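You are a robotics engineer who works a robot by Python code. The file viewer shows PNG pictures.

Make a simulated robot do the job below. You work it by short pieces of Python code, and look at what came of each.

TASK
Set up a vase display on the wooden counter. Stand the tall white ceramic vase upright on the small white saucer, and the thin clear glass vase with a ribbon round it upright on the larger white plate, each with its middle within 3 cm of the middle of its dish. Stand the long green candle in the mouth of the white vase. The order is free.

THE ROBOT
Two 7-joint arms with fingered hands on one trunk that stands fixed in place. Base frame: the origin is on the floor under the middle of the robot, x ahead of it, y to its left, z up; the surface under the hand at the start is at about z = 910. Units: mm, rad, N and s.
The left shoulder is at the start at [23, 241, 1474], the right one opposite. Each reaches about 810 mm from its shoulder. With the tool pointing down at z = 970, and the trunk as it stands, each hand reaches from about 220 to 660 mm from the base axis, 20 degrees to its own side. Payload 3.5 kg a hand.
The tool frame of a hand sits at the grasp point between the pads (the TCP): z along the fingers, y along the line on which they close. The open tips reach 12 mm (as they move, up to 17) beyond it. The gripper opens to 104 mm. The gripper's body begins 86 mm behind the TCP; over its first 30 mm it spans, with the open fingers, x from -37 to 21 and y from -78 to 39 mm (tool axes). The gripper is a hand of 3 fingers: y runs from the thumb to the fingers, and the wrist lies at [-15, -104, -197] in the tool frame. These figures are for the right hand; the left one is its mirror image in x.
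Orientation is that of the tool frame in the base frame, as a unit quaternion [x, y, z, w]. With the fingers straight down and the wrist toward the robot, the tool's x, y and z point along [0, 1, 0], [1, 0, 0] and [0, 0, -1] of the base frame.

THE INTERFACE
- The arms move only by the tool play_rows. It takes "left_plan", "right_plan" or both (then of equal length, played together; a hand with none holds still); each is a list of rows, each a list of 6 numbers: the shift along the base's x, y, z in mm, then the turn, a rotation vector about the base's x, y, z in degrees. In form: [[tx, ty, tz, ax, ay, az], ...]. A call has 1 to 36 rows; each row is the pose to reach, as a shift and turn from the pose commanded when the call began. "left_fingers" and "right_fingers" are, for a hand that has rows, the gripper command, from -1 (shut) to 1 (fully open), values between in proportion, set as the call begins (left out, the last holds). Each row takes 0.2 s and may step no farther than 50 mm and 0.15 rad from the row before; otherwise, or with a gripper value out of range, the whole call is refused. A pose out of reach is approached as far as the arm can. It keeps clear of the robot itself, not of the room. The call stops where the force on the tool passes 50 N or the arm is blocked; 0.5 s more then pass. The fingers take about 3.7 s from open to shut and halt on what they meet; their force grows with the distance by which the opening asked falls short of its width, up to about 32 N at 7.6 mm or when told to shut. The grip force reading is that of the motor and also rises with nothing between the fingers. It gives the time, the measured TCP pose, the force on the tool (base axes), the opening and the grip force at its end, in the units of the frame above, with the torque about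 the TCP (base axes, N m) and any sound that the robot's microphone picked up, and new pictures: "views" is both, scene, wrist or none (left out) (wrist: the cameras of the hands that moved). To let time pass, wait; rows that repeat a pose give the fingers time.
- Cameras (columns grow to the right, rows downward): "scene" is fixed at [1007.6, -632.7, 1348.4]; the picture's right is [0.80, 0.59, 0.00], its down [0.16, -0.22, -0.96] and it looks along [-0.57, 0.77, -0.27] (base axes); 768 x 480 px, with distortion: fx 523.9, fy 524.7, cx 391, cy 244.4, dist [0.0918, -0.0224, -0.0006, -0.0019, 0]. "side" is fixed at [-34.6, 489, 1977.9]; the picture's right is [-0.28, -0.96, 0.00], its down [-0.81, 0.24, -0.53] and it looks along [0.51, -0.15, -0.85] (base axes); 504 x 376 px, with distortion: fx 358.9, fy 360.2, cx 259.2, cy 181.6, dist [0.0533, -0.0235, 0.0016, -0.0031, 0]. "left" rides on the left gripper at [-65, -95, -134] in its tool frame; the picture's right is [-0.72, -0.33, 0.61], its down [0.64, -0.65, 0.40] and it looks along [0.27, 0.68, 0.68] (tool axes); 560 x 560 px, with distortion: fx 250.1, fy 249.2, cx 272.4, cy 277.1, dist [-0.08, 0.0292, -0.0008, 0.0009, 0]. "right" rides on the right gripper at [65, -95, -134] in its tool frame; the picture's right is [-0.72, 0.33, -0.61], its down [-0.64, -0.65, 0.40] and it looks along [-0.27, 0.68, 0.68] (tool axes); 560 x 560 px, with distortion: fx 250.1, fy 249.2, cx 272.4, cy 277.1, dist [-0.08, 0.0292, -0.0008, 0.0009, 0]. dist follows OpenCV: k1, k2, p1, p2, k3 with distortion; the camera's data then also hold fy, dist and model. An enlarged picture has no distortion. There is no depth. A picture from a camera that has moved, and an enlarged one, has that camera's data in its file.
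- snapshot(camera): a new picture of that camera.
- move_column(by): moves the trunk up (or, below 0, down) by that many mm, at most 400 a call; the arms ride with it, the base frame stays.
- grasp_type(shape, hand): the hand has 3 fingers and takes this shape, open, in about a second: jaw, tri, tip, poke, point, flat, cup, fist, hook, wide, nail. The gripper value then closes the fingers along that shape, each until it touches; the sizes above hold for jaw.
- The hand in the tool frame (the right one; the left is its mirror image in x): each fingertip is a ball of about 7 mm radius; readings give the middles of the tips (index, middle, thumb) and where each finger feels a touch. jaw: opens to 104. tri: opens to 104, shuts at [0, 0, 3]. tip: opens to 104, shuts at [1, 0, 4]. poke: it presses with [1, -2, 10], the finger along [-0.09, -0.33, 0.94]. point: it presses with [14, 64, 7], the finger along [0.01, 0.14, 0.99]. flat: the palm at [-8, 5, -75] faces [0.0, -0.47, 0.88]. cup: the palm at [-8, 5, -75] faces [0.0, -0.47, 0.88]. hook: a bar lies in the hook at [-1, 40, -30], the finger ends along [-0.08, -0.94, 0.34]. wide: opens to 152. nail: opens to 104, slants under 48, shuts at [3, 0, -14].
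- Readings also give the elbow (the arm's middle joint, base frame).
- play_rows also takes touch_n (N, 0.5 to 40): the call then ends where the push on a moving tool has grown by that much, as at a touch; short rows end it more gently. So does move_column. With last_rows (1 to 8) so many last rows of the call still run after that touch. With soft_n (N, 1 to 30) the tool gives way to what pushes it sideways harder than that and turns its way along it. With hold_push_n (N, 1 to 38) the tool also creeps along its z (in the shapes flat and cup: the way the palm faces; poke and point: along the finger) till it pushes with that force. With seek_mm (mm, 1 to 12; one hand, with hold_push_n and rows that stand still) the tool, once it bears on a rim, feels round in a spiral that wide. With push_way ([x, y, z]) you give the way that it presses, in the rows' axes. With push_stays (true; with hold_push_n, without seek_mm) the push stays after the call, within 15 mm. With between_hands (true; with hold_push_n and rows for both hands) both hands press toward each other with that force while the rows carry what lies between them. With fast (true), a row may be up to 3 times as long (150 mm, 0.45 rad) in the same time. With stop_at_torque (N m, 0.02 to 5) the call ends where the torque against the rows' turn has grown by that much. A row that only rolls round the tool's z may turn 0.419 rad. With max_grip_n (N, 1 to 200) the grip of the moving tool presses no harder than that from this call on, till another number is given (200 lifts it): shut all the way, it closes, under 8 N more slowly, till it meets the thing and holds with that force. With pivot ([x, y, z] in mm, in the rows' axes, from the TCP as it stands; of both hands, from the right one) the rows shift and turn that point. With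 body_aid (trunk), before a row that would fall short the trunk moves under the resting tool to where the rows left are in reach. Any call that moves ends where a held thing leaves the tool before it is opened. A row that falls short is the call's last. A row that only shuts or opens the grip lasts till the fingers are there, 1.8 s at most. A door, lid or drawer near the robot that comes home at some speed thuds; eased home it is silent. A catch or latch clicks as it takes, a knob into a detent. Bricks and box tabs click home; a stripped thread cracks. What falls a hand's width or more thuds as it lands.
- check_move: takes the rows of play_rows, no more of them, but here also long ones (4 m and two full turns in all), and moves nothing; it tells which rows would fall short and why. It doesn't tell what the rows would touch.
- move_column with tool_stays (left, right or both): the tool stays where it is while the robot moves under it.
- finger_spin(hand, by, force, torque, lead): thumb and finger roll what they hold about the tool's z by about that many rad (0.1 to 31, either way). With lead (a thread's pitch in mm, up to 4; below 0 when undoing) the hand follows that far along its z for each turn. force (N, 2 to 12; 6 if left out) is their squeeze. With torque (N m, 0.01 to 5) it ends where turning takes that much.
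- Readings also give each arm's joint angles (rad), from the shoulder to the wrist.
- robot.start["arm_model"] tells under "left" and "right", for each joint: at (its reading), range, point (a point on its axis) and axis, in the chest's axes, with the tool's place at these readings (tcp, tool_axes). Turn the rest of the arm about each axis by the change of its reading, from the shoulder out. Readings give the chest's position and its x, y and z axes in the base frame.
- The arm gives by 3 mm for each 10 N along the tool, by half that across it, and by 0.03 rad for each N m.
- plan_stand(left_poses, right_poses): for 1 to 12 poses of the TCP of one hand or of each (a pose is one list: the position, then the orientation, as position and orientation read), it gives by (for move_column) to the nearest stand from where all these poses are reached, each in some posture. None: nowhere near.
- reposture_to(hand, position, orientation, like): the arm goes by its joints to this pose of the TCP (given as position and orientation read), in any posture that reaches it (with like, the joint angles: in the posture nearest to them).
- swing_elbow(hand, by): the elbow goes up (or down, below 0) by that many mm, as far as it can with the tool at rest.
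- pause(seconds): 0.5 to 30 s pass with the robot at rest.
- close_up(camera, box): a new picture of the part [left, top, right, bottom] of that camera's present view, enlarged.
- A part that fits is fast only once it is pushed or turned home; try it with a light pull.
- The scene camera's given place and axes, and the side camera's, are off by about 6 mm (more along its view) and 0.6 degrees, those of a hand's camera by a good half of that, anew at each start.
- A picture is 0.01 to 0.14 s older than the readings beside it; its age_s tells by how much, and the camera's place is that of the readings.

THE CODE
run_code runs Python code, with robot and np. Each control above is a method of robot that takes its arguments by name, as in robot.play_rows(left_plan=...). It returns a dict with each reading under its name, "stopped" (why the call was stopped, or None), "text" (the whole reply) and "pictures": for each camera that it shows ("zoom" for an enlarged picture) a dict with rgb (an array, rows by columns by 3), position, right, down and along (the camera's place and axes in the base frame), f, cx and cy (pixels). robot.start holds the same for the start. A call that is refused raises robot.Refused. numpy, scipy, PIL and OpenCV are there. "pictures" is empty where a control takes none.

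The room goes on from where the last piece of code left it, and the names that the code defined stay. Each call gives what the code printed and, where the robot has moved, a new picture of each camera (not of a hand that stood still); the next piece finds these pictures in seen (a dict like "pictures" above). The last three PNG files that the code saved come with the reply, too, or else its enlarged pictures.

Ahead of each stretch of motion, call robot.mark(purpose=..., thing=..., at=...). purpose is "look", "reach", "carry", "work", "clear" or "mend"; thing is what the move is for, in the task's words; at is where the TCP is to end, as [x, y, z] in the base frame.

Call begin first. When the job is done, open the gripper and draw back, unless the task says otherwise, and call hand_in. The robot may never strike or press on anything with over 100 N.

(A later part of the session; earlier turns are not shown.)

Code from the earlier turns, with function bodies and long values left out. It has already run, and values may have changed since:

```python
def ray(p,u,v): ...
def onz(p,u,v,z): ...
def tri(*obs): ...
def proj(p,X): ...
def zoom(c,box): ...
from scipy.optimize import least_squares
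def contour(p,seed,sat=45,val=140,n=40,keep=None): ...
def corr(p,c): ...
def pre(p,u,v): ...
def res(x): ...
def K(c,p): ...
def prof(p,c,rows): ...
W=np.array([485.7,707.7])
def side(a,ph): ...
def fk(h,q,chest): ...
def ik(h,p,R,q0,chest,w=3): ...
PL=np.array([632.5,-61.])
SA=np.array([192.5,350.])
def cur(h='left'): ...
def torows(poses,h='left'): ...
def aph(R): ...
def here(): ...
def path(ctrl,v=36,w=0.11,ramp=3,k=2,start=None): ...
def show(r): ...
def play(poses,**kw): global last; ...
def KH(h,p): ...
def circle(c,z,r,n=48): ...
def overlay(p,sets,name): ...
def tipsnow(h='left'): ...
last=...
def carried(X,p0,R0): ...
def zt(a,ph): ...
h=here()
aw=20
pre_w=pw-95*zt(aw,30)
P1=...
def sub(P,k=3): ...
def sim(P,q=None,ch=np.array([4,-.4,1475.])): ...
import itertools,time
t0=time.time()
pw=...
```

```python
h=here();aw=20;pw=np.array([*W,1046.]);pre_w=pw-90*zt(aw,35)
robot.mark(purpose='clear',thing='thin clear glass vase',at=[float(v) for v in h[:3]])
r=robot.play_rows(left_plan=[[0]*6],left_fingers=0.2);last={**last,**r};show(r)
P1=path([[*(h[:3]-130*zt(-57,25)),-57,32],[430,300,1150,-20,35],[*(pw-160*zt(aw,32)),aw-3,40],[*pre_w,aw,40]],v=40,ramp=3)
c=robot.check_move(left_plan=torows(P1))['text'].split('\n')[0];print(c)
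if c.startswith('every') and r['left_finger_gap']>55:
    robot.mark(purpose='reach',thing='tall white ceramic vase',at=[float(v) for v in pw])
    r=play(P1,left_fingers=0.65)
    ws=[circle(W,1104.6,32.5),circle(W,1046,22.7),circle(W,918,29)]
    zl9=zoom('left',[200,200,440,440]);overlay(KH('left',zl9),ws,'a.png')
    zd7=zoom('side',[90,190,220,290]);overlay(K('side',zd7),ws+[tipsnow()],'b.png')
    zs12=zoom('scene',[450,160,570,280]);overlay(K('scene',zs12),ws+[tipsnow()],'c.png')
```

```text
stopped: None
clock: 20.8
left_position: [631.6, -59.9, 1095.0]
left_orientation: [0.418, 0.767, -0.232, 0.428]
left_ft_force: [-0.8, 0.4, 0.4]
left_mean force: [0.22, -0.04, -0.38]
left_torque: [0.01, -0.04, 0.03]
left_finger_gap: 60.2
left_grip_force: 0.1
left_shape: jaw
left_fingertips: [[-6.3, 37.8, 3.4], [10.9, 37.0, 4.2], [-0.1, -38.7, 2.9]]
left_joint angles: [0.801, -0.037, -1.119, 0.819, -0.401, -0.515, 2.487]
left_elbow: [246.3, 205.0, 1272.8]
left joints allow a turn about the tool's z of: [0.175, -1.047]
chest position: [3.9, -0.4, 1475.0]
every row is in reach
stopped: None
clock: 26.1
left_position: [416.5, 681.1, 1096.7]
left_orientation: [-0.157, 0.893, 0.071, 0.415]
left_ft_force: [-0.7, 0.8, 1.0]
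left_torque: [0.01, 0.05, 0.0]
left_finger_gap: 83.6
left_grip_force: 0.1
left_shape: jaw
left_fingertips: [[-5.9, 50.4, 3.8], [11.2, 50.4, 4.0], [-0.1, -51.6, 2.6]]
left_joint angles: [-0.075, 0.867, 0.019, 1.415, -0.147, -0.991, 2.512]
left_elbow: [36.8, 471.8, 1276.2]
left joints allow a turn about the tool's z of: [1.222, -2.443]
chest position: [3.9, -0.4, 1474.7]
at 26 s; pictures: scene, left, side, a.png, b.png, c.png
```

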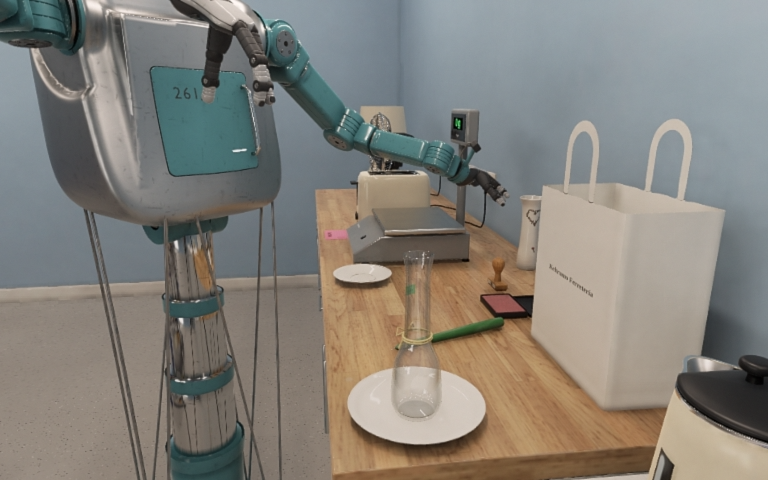

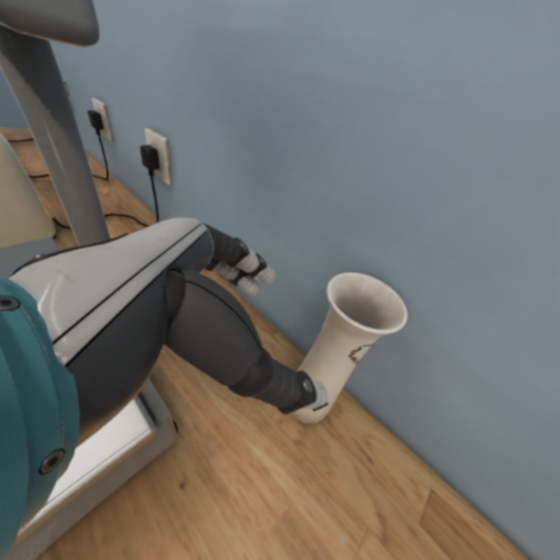

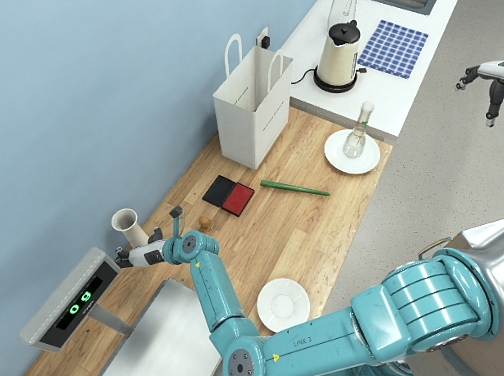

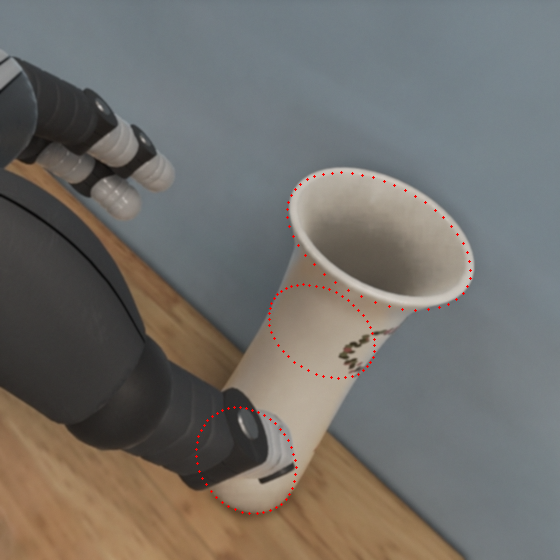

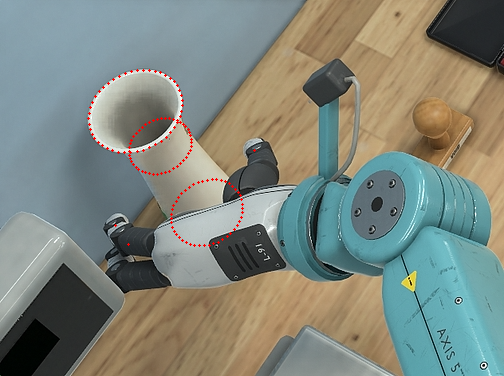

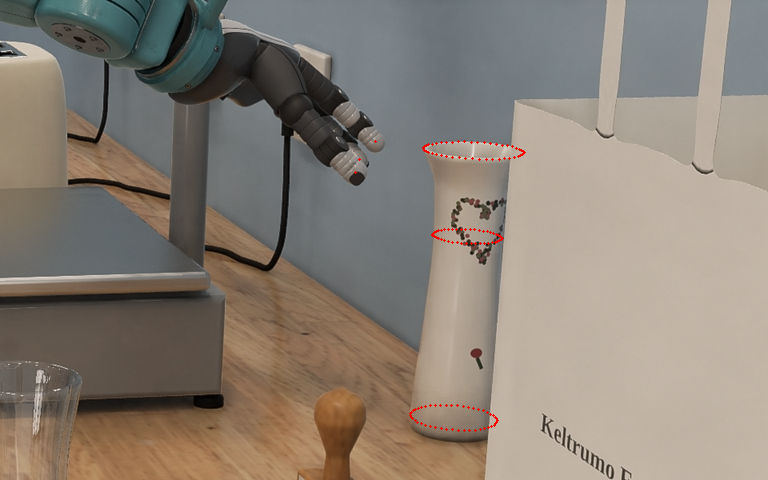

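```python
P=path([[*(pw-35*zt(aw,25)),aw,40],[*pw,aw,40]],v=18,ramp=2)
c=robot.check_move(left_plan=torows(P))['text'].split('\n')[0];print(c)
if c.startswith('every'):
    r=play(P)
    if not r['stopped'] and np.linalg.norm(cur()[0]-pw)<3:
        r=robot.play_rows(left_plan=[[0]*6],left_fingers=-1,max_grip_n=20);last={**last,**r};show(r)
        w_p,w_R=cur()
        zl10=zoom('left',[180,200,440,460]);overlay(KH('left',zl10),ws,'a.png')
        zs12=zoom('scene',[450,160,570,280]);overlay(K('scene',zs12),ws+[tipsnow()],'c.png')
```

```text
every row is in reach
stopped: None
clock: 28.2
left_position: [485.8, 707.0, 1045.7]
left_orientation: [-0.16, 0.891, 0.074, 0.419]
left_ft_force: [-0.4, -0.2, 0.6]
left_torque: [0.02, 0.0, 0.0]
left_finger_gap: 83.6
left_grip_force: 0.0
left_shape: jaw
left_fingertips: [[-5.9, 50.4, 3.8], [11.2, 50.4, 4.0], [-0.1, -51.6, 2.6]]
left_joint angles: [0.429, 0.688, -0.152, 0.723, -0.379, -0.661, 2.525]
left_elbow: [146.6, 428.2, 1270.8]
left joints allow a turn about the tool's z of: [0.524, -0.873]
chest position: [4.0, -0.4, 1474.7]
stopped: None
clock: 30.6
left_position: [485.9, 707.1, 1045.7]
left_orientation: [-0.16, 0.891, 0.074, 0.419]
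left_ft_force: [0.4, 1.4, -0.8]
left_mean force: [-0.03, 0.13, -0.02]
left_torque: [-0.01, 0.04, 0.0]
left_finger_gap: 38.0
left_grip_force: 19.8
left_shape: jaw
left_fingertips: [[-6.4, 24.9, 3.9], [12.5, 26.7, 2.6], [0.1, -27.5, 3.2]]
left_touch: [[-5.1, 20.2, 3.2], [10.6, 22.0, 5.6], [-1.4, -21.6, 3.2]]
left_joint angles: [0.431, 0.686, -0.154, 0.719, -0.38, -0.661, 2.525]
left_elbow: [146.6, 428.2, 1270.8]
left joints allow a turn about the tool's z of: [0.524, -0.873]
chest position: [3.9, -0.4, 1474.7]
at 31 s; pictures: scene, left, side, a.png, c.png
```

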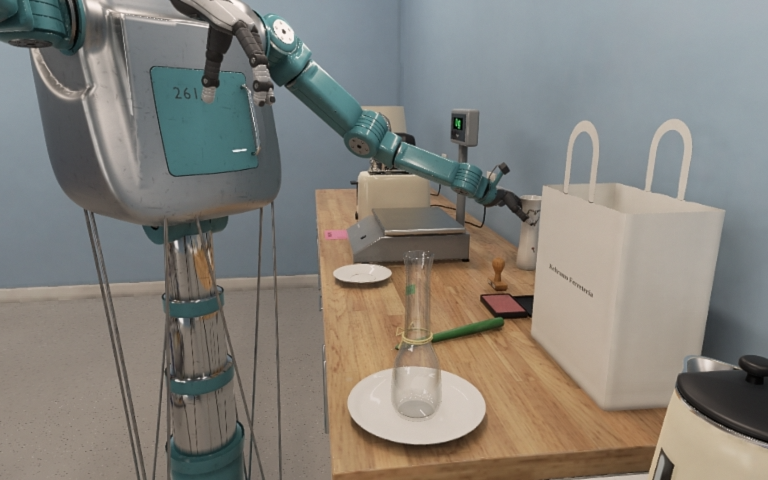

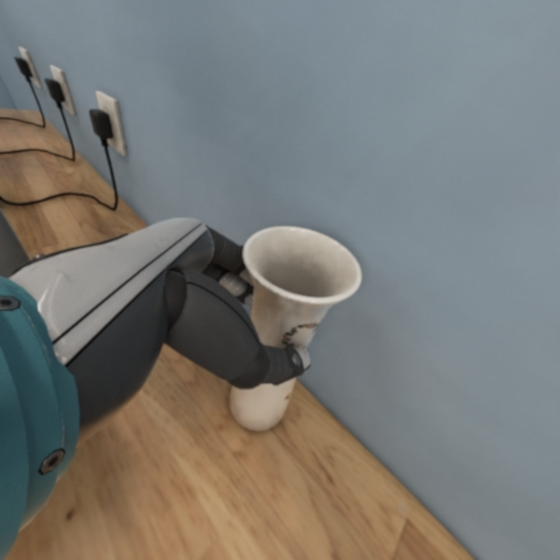

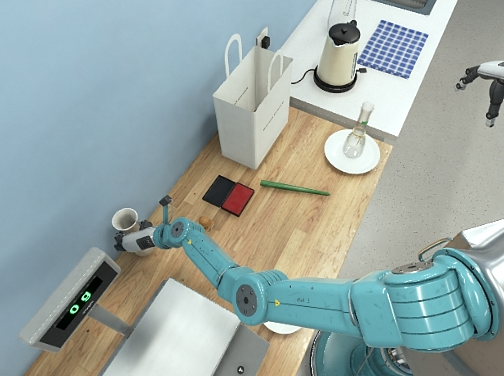

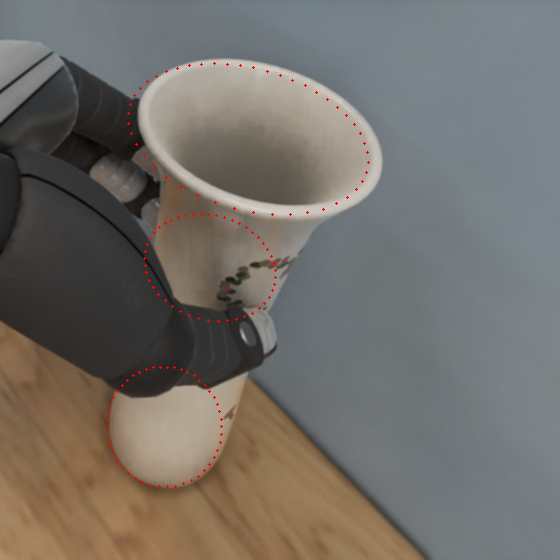

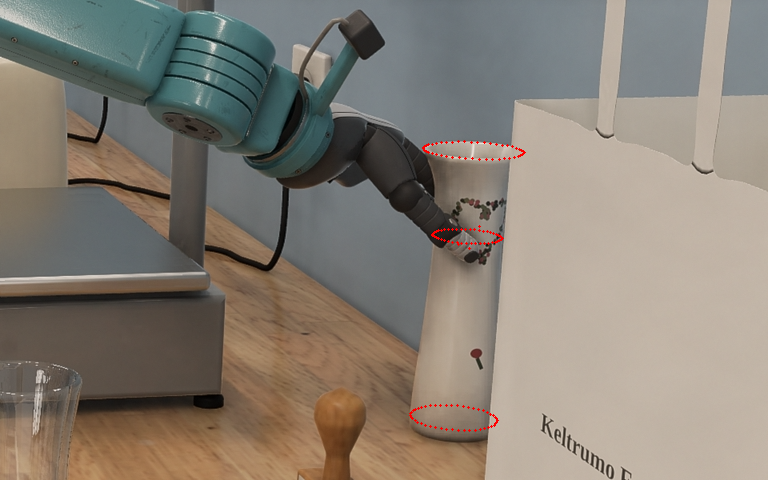

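```python
asc=-65;ps=np.array([*SA,1051.])
PA=path([[w_p[0],w_p[1],1110,aw,40],[455,660,1140,14,40]],v=22,ramp=2)
PB=path([[390,555,1145,-5,40],[285,440,1145,-40,40],[*SA,1115,asc,40],[*SA,1070,asc,40]],start=[455,660,1140,14,40],v=30,w=0.09,ramp=3)
c=robot.check_move(left_plan=torows(PA+PB+[(ps,side(asc,40))]))['text'].split('\n')[0];print(len(PA),len(PB),c)
if c.startswith('every'):
    robot.mark(purpose='carry',thing='tall white ceramic vase',at=[192.5,350.,1051.])
    r=play(PA)
    cs=[carried(X,w_p,w_R) for X in ws]
    zl11=zoom('left',[180,200,440,460]);overlay(KH('left',zl11),cs,'a.png')
    zs13=zoom('scene',[450,140,570,260]);overlay(K('scene',zs13),cs,'c.png')
```

```text
8 20 every row is in reach
stopped: None
clock: 32.6
left_position: [455.5, 662.8, 1139.4]
left_orientation: [-0.108, 0.901, 0.055, 0.417]
left_ft_force: [0.4, 0.7, -2.0]
left_torque: [-0.04, 0.02, -0.02]
left_finger_gap: 36.8
left_grip_force: 20.1
left_shape: jaw
left_fingertips: [[-6.4, 24.9, 3.9], [11.7, 25.5, 3.0], [0.1, -27.5, 3.2]]
left_touch: [[-6.8, 20.7, 4.6], [9.3, 22.5, 5.8], [-1.4, -21.7, 3.3]]
left_joint angles: [-0.003, 0.923, -0.007, 1.485, -0.052, -1.016, 2.388]
left_elbow: [48.6, 480.8, 1290.2]
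left joints allow a turn about the tool's z of: [1.047, -2.443]
chest position: [4.1, -0.1, 1474.4]
at 33 s; pictures: scene, left, side, a.png, c.png
```

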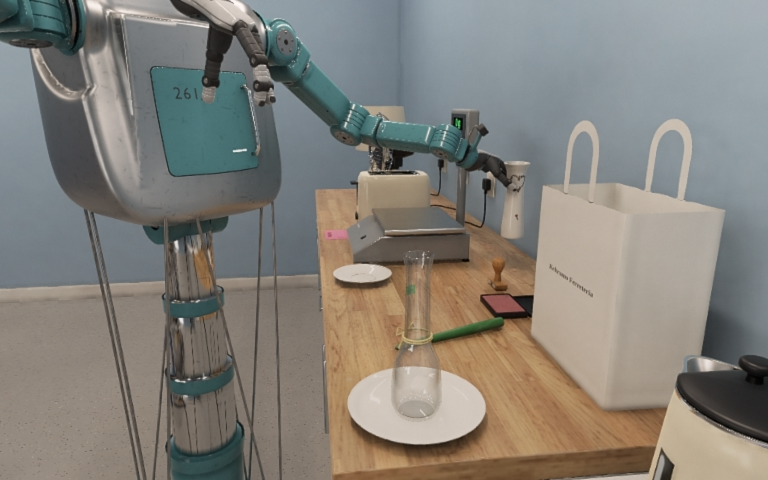

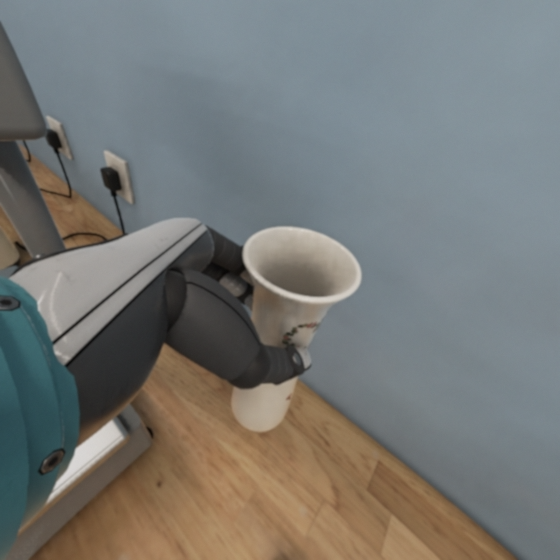

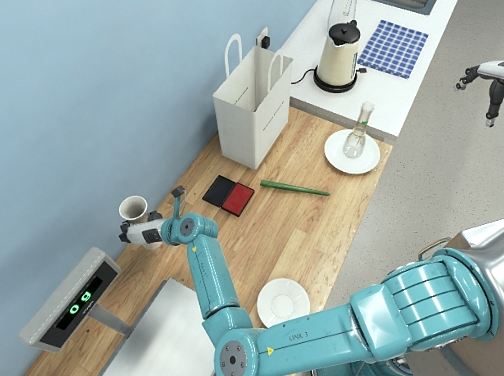

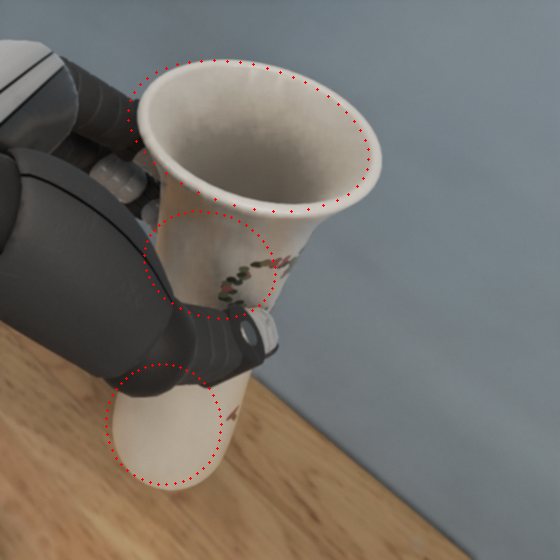

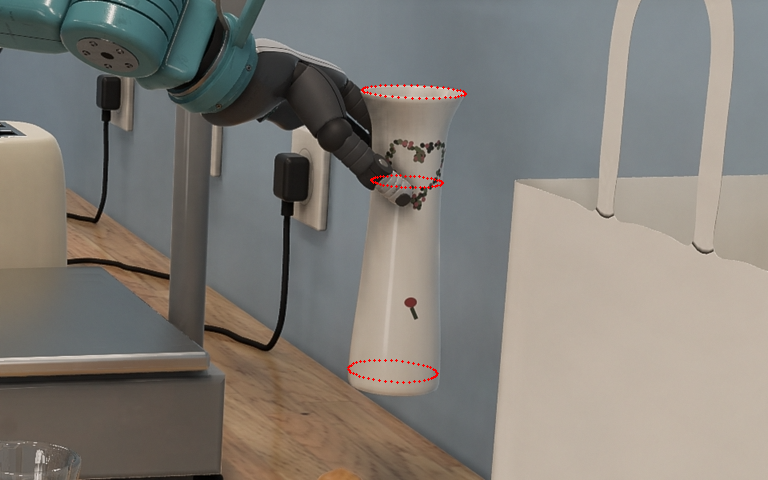

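```python
PB=path([[390,555,1145,-5,40],[285,440,1145,-40,40],[*SA,1115,asc,40],[*SA,1070,asc,40]],v=30,w=0.09,ramp=3)
c=robot.check_move(left_plan=torows(PB+[(ps,side(asc,40))]))['text'].split('\n')[0];print(c)
if c.startswith('every'):
    r=play(PB)
    cs=[carried(X,w_p,w_R) for X in ws]+[circle(SA,929.9,74.3),circle(SA,915.9,34.2)]
    zl12=zoom('left',[160,310,380,530]);overlay(KH('left',zl12),cs,'a.png')
    zs14=zoom('scene',[300,175,420,295]);overlay(K('scene',zs14),cs,'b.png')
    zd8=zoom('side',[240,260,340,350]);overlay(K('side',zd8),cs,'c.png')
```

```text
every row is in reach
stopped: None
clock: 37.1
left_position: [190.8, 347.9, 1070.6]
left_orientation: [0.485, 0.765, -0.228, 0.357]
left_ft_force: [0.0, 0.3, -2.8]
left_torque: [0.01, -0.01, 0.03]
left_finger_gap: 36.7
left_grip_force: 20.5
left_shape: jaw
left_fingertips: [[-4.8, 25.2, 3.8], [11.1, 26.1, 4.5], [0.1, -27.5, 3.2]]
left_touch: [[-5.8, 21.1, 3.0], [10.3, 21.6, 5.2], [-1.3, -22.2, 2.5]]
left_joint angles: [-0.942, 0.22, 0.614, 2.03, 1.726, -0.764, -0.314]
left_elbow: [-201.2, 323.6, 1286.8]
left joints allow a turn about the tool's z of: [2.967, -2.793]
chest position: [4.1, -0.2, 1474.9]
at 37 s; pictures: scene, left, side, a.png, b.png, c.png
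```

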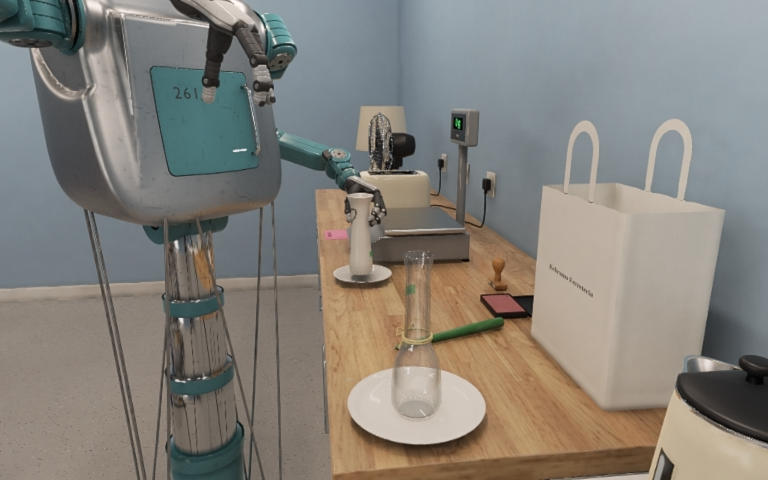

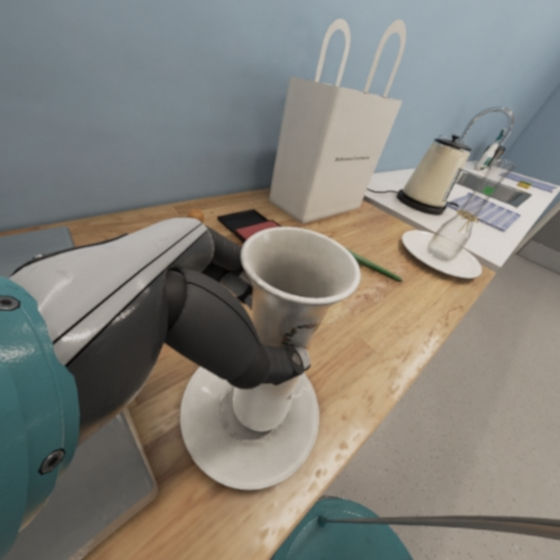

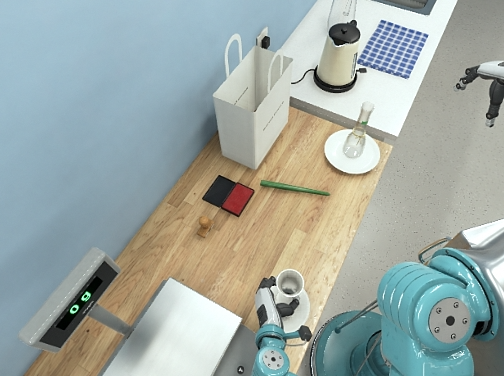

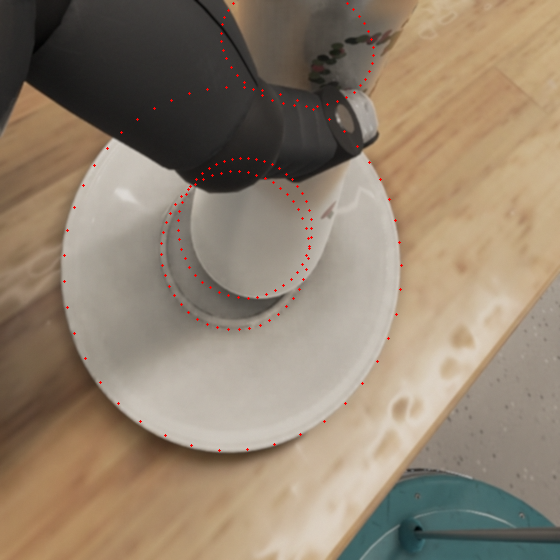

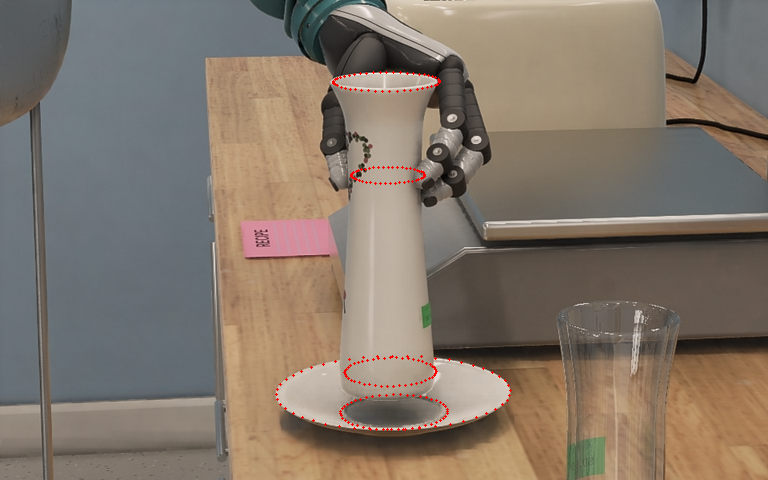

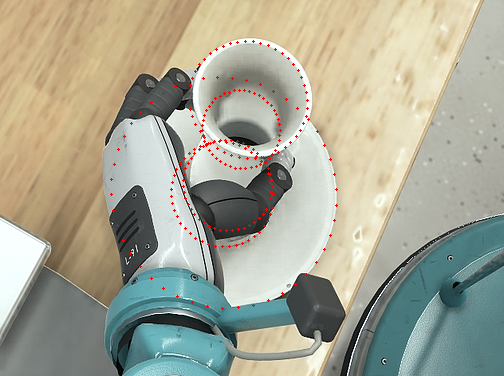

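```python
def fitc(p,uv,z,r=None):
    X=np.array([onz(p,u,v,z)[:2] for u,v in uv])
    if r is None:
        s=least_squares(lambda c:np.linalg.norm(X-c[:2],axis=1)-c[2],[*X.mean(0),30])
    else: s=least_squares(lambda c:np.linalg.norm(X-c,axis=1)-r,X.mean(0))
    return s.x,np.abs(s.fun).max().round(2)
p=KH('left',zl12)
print('foot',fitc(p,[(191,225),(196,256),(215,283),(245,296),(275,295)],942,29.3))
print('rim',fitc(p,[(63,262),(401,275),(232,453),(100,385),(360,390),(108,142),(362,155)],930))
print('ring',fitc(p,[(162,250),(178,295),(236,327),(280,312),(176,205)],916))
prof(K('scene',zs14),[191,346],[(82,332,441),(260,347,425),(372,341,433),(394,276,510)])
print(cur()[0],aph(cur()[1]),cur()[1].as_matrix()[:,1])
zl13=zoom('left',[205,365,305,465]);zs15=zoom('scene',[325,245,400,292])
```

```text
foot (array([192.455, 343.209]), np.float64(0.48))
rim (array([191.938, 350.471,  74.51 ]), np.float64(0.98))
ring (array([193.288, 349.352,  34.124]), np.float64(0.46))
z 1129 dia 66.5 [192.976 346.516]
z 1017 dia 48.7 [191.392 345.721]
z 943 dia 58.3 [191.315 345.395]
z 930 dia 148.3 [196.596 345.021]
[ 190.8  347.9 1070.6] (np.float64(-64.81666039982218), np.float64(39.87336001582636)) [ 0.905  0.426 -0.003]
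at 37 s; pictures: 106_zoom.png, 107_zoom.png
```

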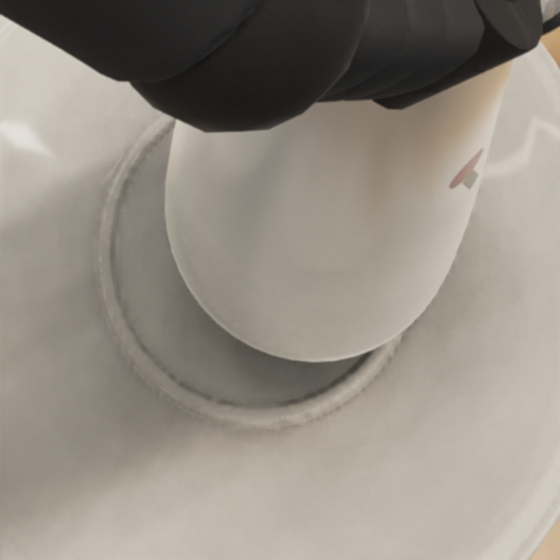

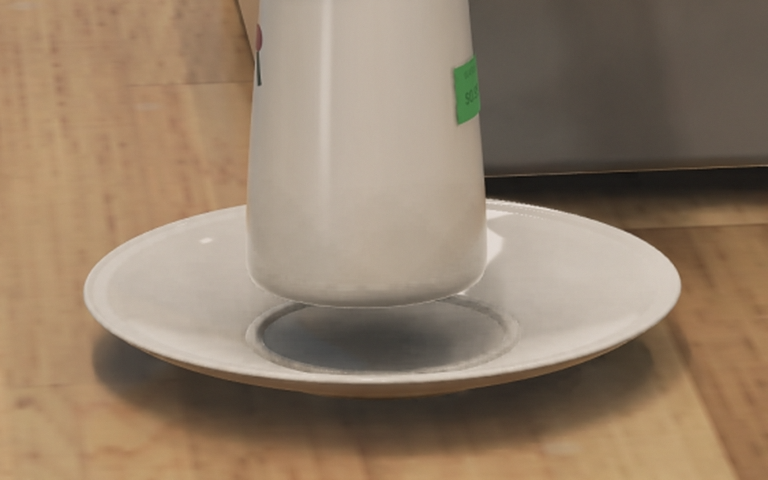

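```python
p0,R0=cur();yv=R0.as_matrix()[:,1]
rows=[]
for f,dz in [(.5,-3),(1,-7),(1,-11),(1,-14),(1,-16),(1,-18),(1,-20),(1,-22),(1,-24),(1,-26),(1,-28)]:
    rows.append([float(v) for v in (1.0*f,5.0*f,dz,*(0.8*f*yv))])
r=robot.play_rows(left_plan=rows,touch_n=3.5);last={**last,**r};show(r)
zl13=zoom('left',[205,365,305,465]);zs15=zoom('scene',[325,245,400,292]);zd8=zoom('side',[250,260,330,340])
```

```text
stopped: stopped in row 9 (left hand): the force on the tool changed by as much as was asked; the commanded pose now lies on the row's line, as far along as the tool got
clock: 39.4
left_position: [192.8, 354.8, 1051.7]
left_orientation: [0.486, 0.768, -0.225, 0.352]
left_ft_force: [0.4, 0.2, -0.7]
left_torque: [-0.01, -0.03, -0.01]
left_finger_gap: 36.7
left_grip_force: 19.8
left_shape: jaw
left_fingertips: [[-4.8, 25.2, 3.8], [11.1, 26.1, 4.5], [0.1, -27.5, 3.2]]
left_touch: [[-5.0, 20.7, 3.2], [9.3, 22.4, 5.1], [-0.5, -22.0, 3.2]]
left_joint angles: [-0.904, 0.225, 0.599, 1.958, 1.728, -0.768, -0.361]
left_elbow: [-194.8, 323.5, 1279.8]
left joints allow a turn about the tool's z of: [2.967, -2.793]
chest position: [4.0, -0.4, 1474.9]
stopped in row 9 (left hand): the force on the tool changed by as much as was asked; the commanded pose now lies on the row's line, as far along as the tool got
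at 39 s; pictures: scene, left, side, 109_zoom.png, 110_zoom.png, 111_zoom.png
```

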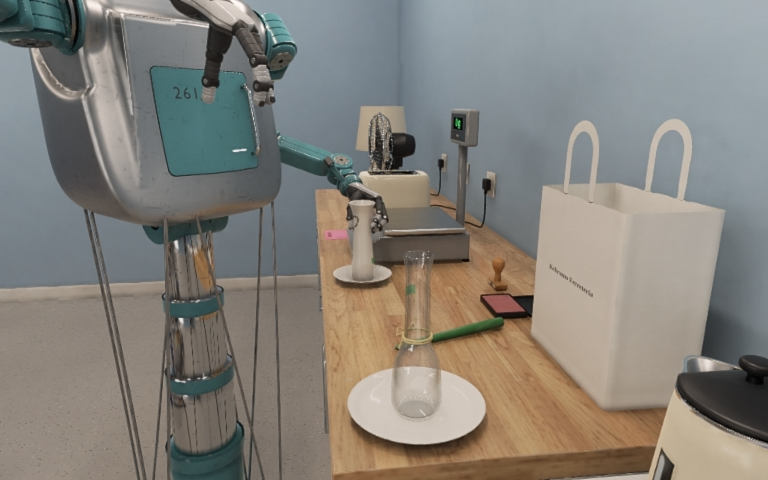

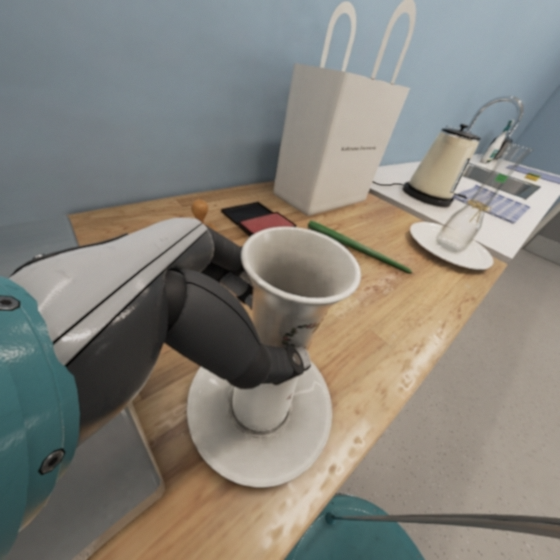

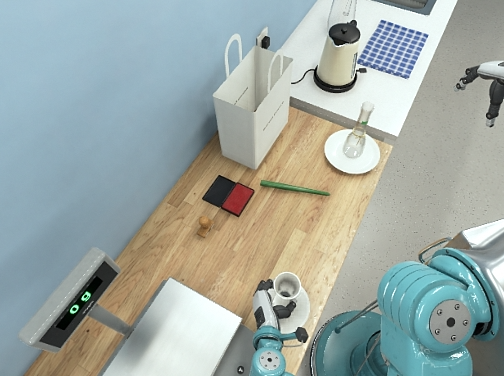

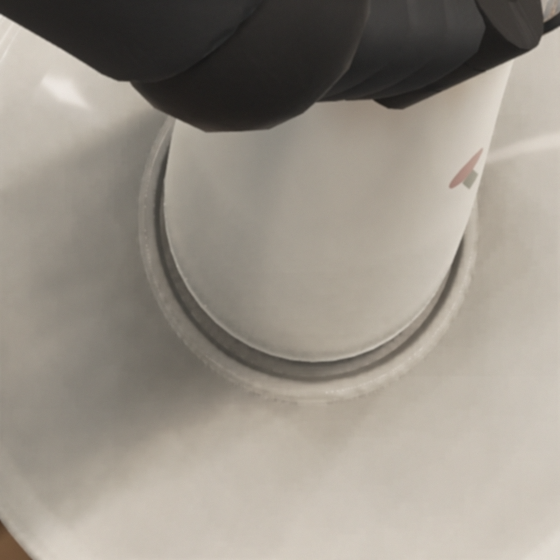

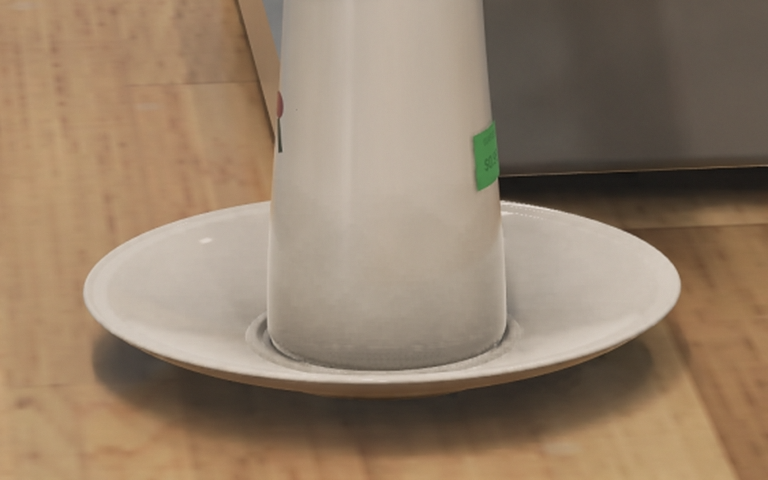

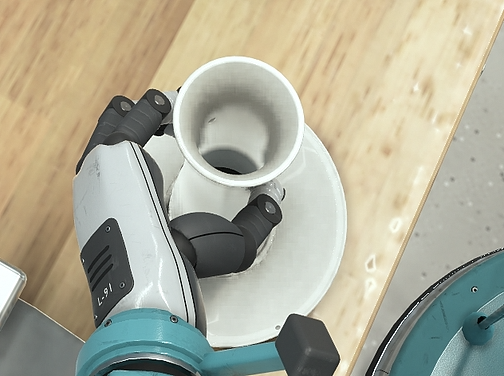

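```python
CT=np.array([492.1,80.0,916.8]);CB=np.array([602.8,294.6,921.5]);cd=(CB-CT)/np.linalg.norm(CB-CT);print(np.linalg.norm(CB-CT))
ac=np.degrees(np.arctan2(cd[1],cd[0]))-180;pc=CT+26*cd;print(ac,pc)
h=here();print(h)
P3=path([[*(h[:3]-110*zt(h[3],45)),h[3],41],[215,420,1215,-78,50],[400,240,1190,-108,80],[pc[0],pc[1],1080,ac,94],[pc[0],pc[1],985,ac,94]],v=34,w=0.1)
def handpts(g):
    s=g/2+7;L=[]
    def seg(a,b,r):
        for t in np.linspace(0,1,6): L.append([*(np.array(a)*(1-t)+np.array(b)*t),r])
    seg([-6,s,4],[-13,s*.5+18,-42],10);seg([-13,s*.5+18,-42],[-15,25,-88],10)
    seg([11,s,4],[17,s*.5+28,-42],10);seg([17,s*.5+28,-42],[15,25,-88],10)
    seg([0,-s,3],[0,-s*.5-18,-50],11);seg([0,-s*.5-18,-50],[0,-35,-100],20)
    seg([0,0,-100],[10,-55,-135],35);seg([10,-55,-135],[15,-104,-197],48);seg([-65,-95,-134],[-30,-70,-150],20)
    return np.array(L)
def clear(P,g,c,ztop,r):
    H=handpts(g);out=[]
    for p,R in P:
        X=R.apply(H[:,:3])+p;dr=np.maximum(0,np.linalg.norm(X[:,:2]-c,axis=1)-r);dz=np.maximum(0,X[:,2]-ztop)
        out.append((np.hypot(dr,dz)-H[:,3]).min())
    return np.round(out)
print(len(P3));print(clear(P3,90,SA,1111,32.5));print(clear(P3,90,PL,1152,37))
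print(robot.check_move(left_plan=torows(P3))['text'].split('\n')[0])
for ai in (-70,-85,-100):
    P4=path([[pc[0],pc[1],1020,ac,85],[450,170,1250,-110,30],[330,280,1370,-100,5],[*SA,1365,ai,5],[*SA,1345,ai,5]],start=[pc[0],pc[1],922,ac,94])
    s=sub(P3,2)+[([pc[0],pc[1],921],side(ac,94))]+sub(P4,2)+[([*SA,z],side(ai,5)) for z in (1280,1200,1130)]
    print(ai,len(s),robot.check_move(left_plan=torows(s))['text'].split('\n')[0])
print(sim(s).round(2))
```

```text
241.51550674853158
-117.28664906747505 [504.017 103.102 917.306]
[ 192.8    354.8   1051.7    -64.743   40.627]
25
[  7.   9.  16.  28.  45.  64.  73.  77.  80.  81.  83.  92. 107. 127. 149. 172. 197. 221. 235. 240. 239. 236. 231. 227. 225.]
[540. 551. 566. 582. 590. 583. 560. 531. 499. 465. 430. 395. 361. 327. 293. 261. 230. 201. 173. 150. 131. 119. 114. 113. 113.]
every row is in reach
-70 29 every row is in reach
-85 29 every row is in reach
-100 29 every row is in reach
[[  -0.83    0.12    0.71    1.96    1.65   -0.93   -0.35    0.04 -182.06  295.38 1259.68]
 [  -0.79    0.09    0.88    1.99    1.63   -1.11   -0.28    0.05 -176.2   289.98 1252.93]
 [  -0.74    0.17    1.07    2.06    1.64   -1.31   -0.16    0.04 -165.63  315.52 1250.86]
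 [  -0.67    0.34    1.08    2.17    1.58   -1.41    0.01    0.06 -138.86  363.46 1251.08]
 [  -0.58    0.49    0.91    2.27    1.43   -1.4     0.13    0.08 -102.82  402.55 1252.72]
 [  -0.44    0.68    0.62    2.32    1.25   -1.34    0.26    0.09  -52.92  442.36 1262.75]
 [  -0.18    0.83    0.22    2.3     1.06   -1.3     0.38    0.08   14.62  467.32 1274.61]
 [   0.15    0.8    -0.18    2.2     0.87   -1.33    0.4     0.06   82.81  452.15 1266.56]
 [   0.37    0.68   -0.47    2.06    0.7    -1.33    0.37    0.03  134.13  419.65 1257.03]
 [   0.49    0.55   -0.66    1.87    0.55   -1.26    0.34    0.02  168.08  381.67 1248.99]
 [   0.54    0.43   -0.79    1.63    0.44   -1.12    0.31    0.02  185.35  345.96 1241.23]
 [   0.55    0.35   -0.86    1.42    0.38   -0.95    0.29    0.02  189.18  322.23 1234.46]
 [   0.55    0.33   -0.89    1.32    0.37   -0.86    0.3     0.01  189.91  315.33 1232.71]
 [   0.55    0.24   -0.95    1.03    0.36   -0.63    0.27    0.04  192.95  288.37 1227.98]
 [   0.57    0.3    -0.95    1.15    0.45   -0.71    0.27    0.01  194.08  307.91 1233.41]
 [   0.59    0.43   -0.9     1.37    0.68   -0.83    0.26    0.02  194.98  346.39 1248.39]
 [   0.61    0.56   -0.81    1.52    0.98   -0.91    0.23    0.02  190.71  383.32 1266.26]
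 [   0.6     0.66   -0.7     1.59    1.26   -0.96    0.21    0.02  180.57  410.22 1279.  ]
 [   0.55    0.74   -0.57    1.64    1.51   -1.      0.2     0.02  164.65  431.26 1286.47]
 [   0.44    0.81   -0.4     1.7     1.74   -1.03    0.23    0.02  139.2   450.59 1289.83]
 [   0.25    0.86   -0.14    1.8     1.93   -1.07    0.28    0.03   99.21  465.99 1287.42]
 [  -0.      0.83    0.21    1.92    2.05   -1.15    0.37    0.04   50.01  466.39 1275.03]
 [  -0.2     0.72    0.54    2.01    2.13   -1.29    0.45    0.04    3.42  451.1  1258.36]
 [  -0.35    0.62    0.82    2.05    2.23   -1.46    0.48    0.04  -39.47  432.29 1249.36]
 [  -0.47    0.55    1.      2.04    2.32   -1.61    0.43    0.05  -75.82  417.41 1250.32]
 [  -0.52    0.52    1.03    2.      2.33   -1.66    0.36    0.04  -90.15  410.17 1251.56]
 [  -0.56    0.47    0.9     1.88    2.26   -1.68    0.14    0.04  -99.27  397.76 1247.34]
 [  -0.55    0.47    0.73    1.66    2.19   -1.68   -0.13    0.05  -95.89  394.73 1243.49]
 [  -0.49    0.5     0.57    1.4     2.16   -1.68   -0.37    0.06  -77.13  399.3  1237.69]]
at 39 s; pictures: scene, side
```

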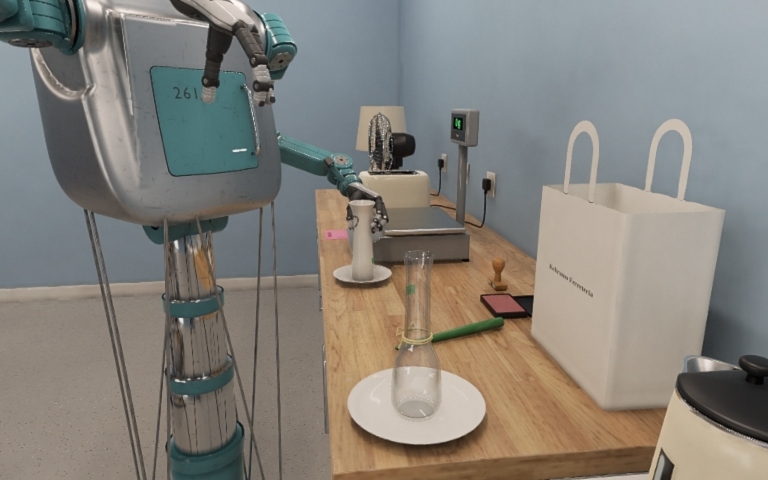

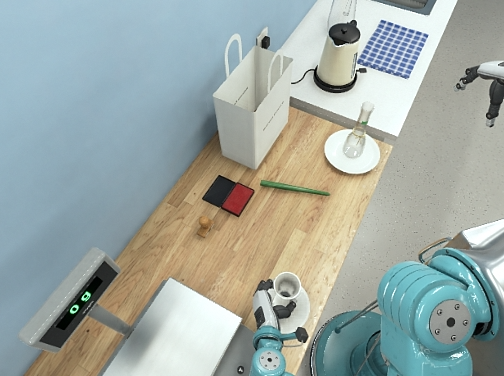

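```python
robot.mark(purpose='clear',thing='tall white ceramic vase',at=[float(v) for v in h[:3]])
r=robot.play_rows(left_plan=[[0]*6],left_fingers=0.6);last={**last,**r};show(r)
if r['left_finger_gap']>70:
    h=here()
    P3=path([[*(h[:3]-110*zt(h[3],38)),h[3],41],[215,420,1205,-78,50],[400,240,1180,-108,80],[pc[0],pc[1],1070,ac,94],[pc[0],pc[1],970,ac,94]],v=34,w=0.1)
    print(clear(P3,82,SA,1111,32.5))
    c=robot.check_move(left_plan=torows(P3))['text'].split('\n')[0];print(c)
    if c.startswith('every'):
        robot.mark(purpose='reach',thing='long green candle',at=[float(pc[0]),float(pc[1]),922.])
        r=play(P3)
        cl=[np.linspace(CT,CB,25),circle(pc,917,2,8)]
        zl14=zoom('left',[150,200,430,480]);overlay(KH('left',zl14),cl,'a.png')
        zs16=zoom('scene',[360,280,520,380]);overlay(K('scene',zs16),cl+[tipsnow()],'b.png')
        zr7=zoom('right',[0,160,160,320]);overlay(KH('right',zr7),cl+[tipsnow()],'c.png')
```

```text
stopped: None
clock: 40.8
left_position: [192.3, 353.5, 1052.7]
left_orientation: [0.485, 0.768, -0.226, 0.352]
left_ft_force: [-0.1, -1.1, -0.3]
left_mean force: [0.27, 0.16, -0.2]
left_torque: [0.03, -0.01, 0.0]
left_finger_gap: 83.8
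left_grip_force: 0.0
left_shape: jaw
left_fingertips: [[-6.2, 47.8, 3.9], [11.8, 47.9, 3.7], [-0.1, -48.6, 3.2]]
left_joint angles: [-0.906, 0.223, 0.602, 1.957, 1.731, -0.771, -0.365]
left_elbow: [-195.4, 321.4, 1280.0]
left joints allow a turn about the tool's z of: [2.967, -2.793]
chest position: [3.9, -0.4, 1474.9]
[  4.   7.  16.  30.  45.  59.  64.  68.  71.  71.  76.  88. 106. 128. 152. 177. 202. 222. 230. 233. 233. 230. 226. 223. 221.]
every row is in reach
stopped: None
clock: 46.2
left_position: [504.0, 102.7, 969.3]
left_orientation: [0.853, 0.52, 0.029, -0.02]
left_ft_force: [0.8, -1.0, 0.6]
left_torque: [-0.01, 0.0, 0.0]
left_finger_gap: 84.2
left_grip_force: 0.0
left_shape: jaw
left_fingertips: [[-6.2, 47.8, 3.9], [11.8, 47.9, 3.7], [0.2, -49.9, 2.8]]
left_joint angles: [0.504, 0.269, -0.812, 1.255, 0.335, -0.836, 0.213]
left_elbow: [182.2, 298.5, 1222.5]
left joints allow a turn about the tool's z of: [1.047, -1.222]
chest position: [3.9, -0.4, 1475.1]
at 46 s; pictures: scene, left, side, a.png, b.png, c.png
```

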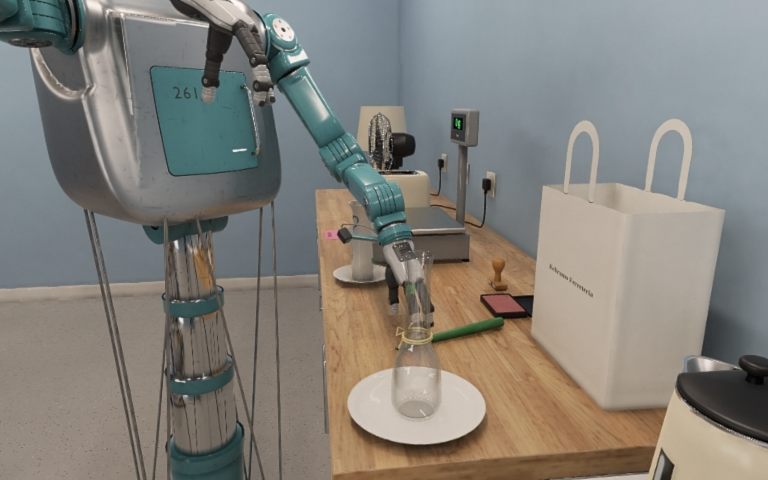

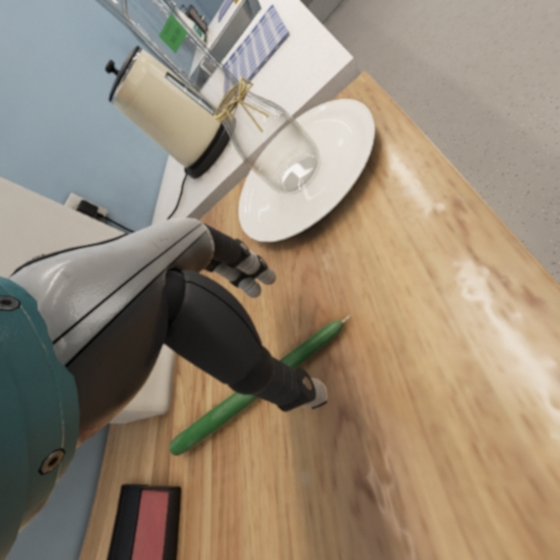

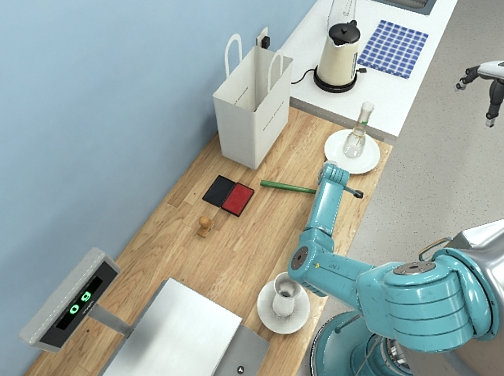

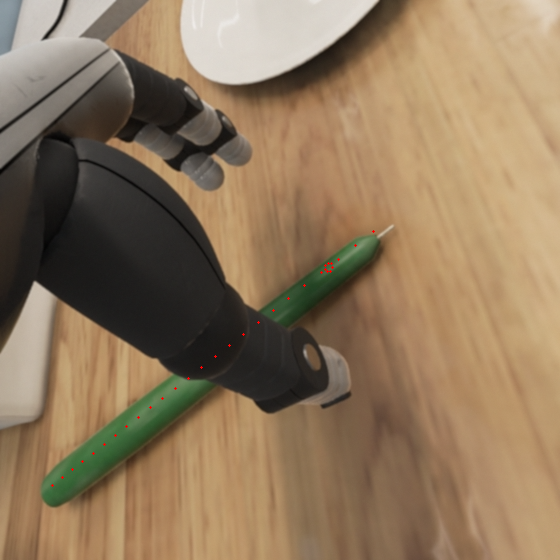

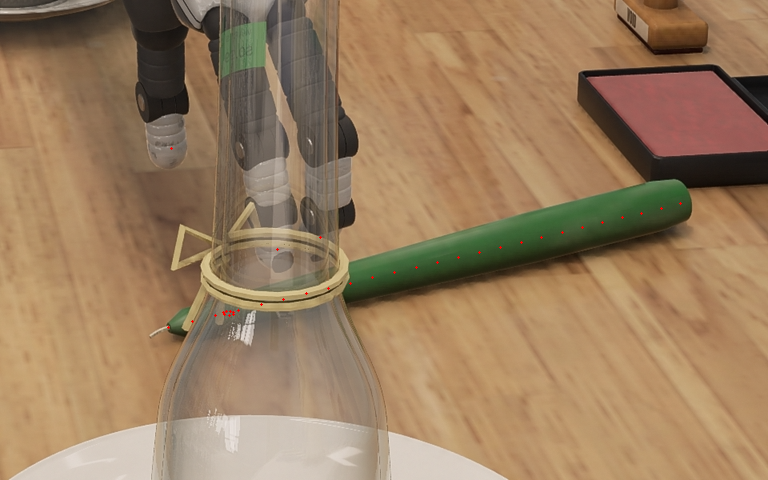

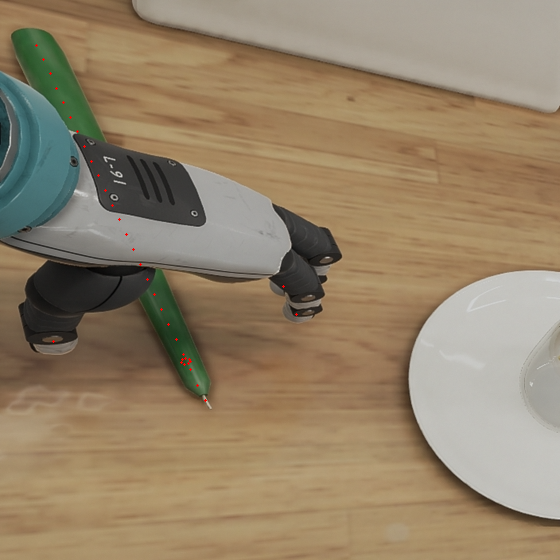

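```python
tg=pc[:2]+1.0*cd[:2]-0.7*side(ac,94).as_matrix()[:2,1]
P=[(np.array([*tg,z]),side(ac,94)) for z in (965,960,955,950,945,940,935,931,928,925.5,923.5,922,921)]
r=play(P,left_fingers=-0.3,touch_n=2.5)
if cur()[0][2]<926:
    dz=0.8 if r['stopped'] else 0
    r=robot.play_rows(left_plan=[[0,0,dz,0,0,0]]*8,left_fingers=-1,max_grip_n=22);last={**last,**r};show(r)
zl15=zoom('left',[220,250,360,390]);zr8=zoom('right',[15,225,95,305])
```

```text
stopped: stopped in row 13 (left hand): the force on the tool changed by as much as was asked; the commanded pose now lies on the row's line, as far along as the tool got
clock: 49.6
left_position: [505.7, 102.8, 922.2]
left_orientation: [0.853, 0.521, 0.03, -0.02]
left_ft_force: [-0.5, 0.5, 0.8]
left_torque: [-0.02, -0.04, 0.03]
left_finger_gap: 37.5
left_grip_force: 0.0
left_shape: jaw
left_fingertips: [[-5.5, 25.2, 4.0], [11.4, 25.5, 3.9], [0.7, -26.2, 2.2]]
left_touch: [[-9.9, 26.1, 12.0], -, -]
left_joint angles: [0.511, 0.201, -0.826, 1.026, 0.337, -0.661, 0.169]
left_elbow: [185.6, 280.1, 1217.7]
left joints allow a turn about the tool's z of: [0.698, -0.873]
chest position: [3.8, -0.4, 1475.1]
stopped in row 13 (left hand): the force on the tool changed by as much as was asked; the commanded pose now lies on the row's line, as far along as the tool got
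stopped: None
clock: 53.0
left_position: [505.0, 103.0, 925.4]
left_orientation: [0.856, 0.516, 0.03, -0.018]
left_ft_force: [-1.5, -0.7, 4.2]
left_mean force: [-0.29, -0.17, 4.08]
left_torque: [0.02, -0.01, -0.02]
left_finger_gap: 5.5
left_grip_force: 5.0
left_shape: jaw
left_fingertips: [[-6.2, 7.3, 3.2], [10.9, 8.3, 4.8], [0.0, -12.9, 3.6]]
left_touch: [[-6.0, 1.7, 5.5], [10.5, 3.3, 5.3], [0.3, -8.1, 5.9]]
left_joint angles: [0.511, 0.208, -0.829, 1.038, 0.344, -0.665, 0.161]
left_elbow: [183.5, 284.2, 1219.6]
left joints allow a turn about the tool's z of: [0.698, -0.873]
chest position: [3.5, -0.5, 1475.1]
at 53 s; pictures: scene, left, side, 127_zoom.png, 128_zoom.png
```

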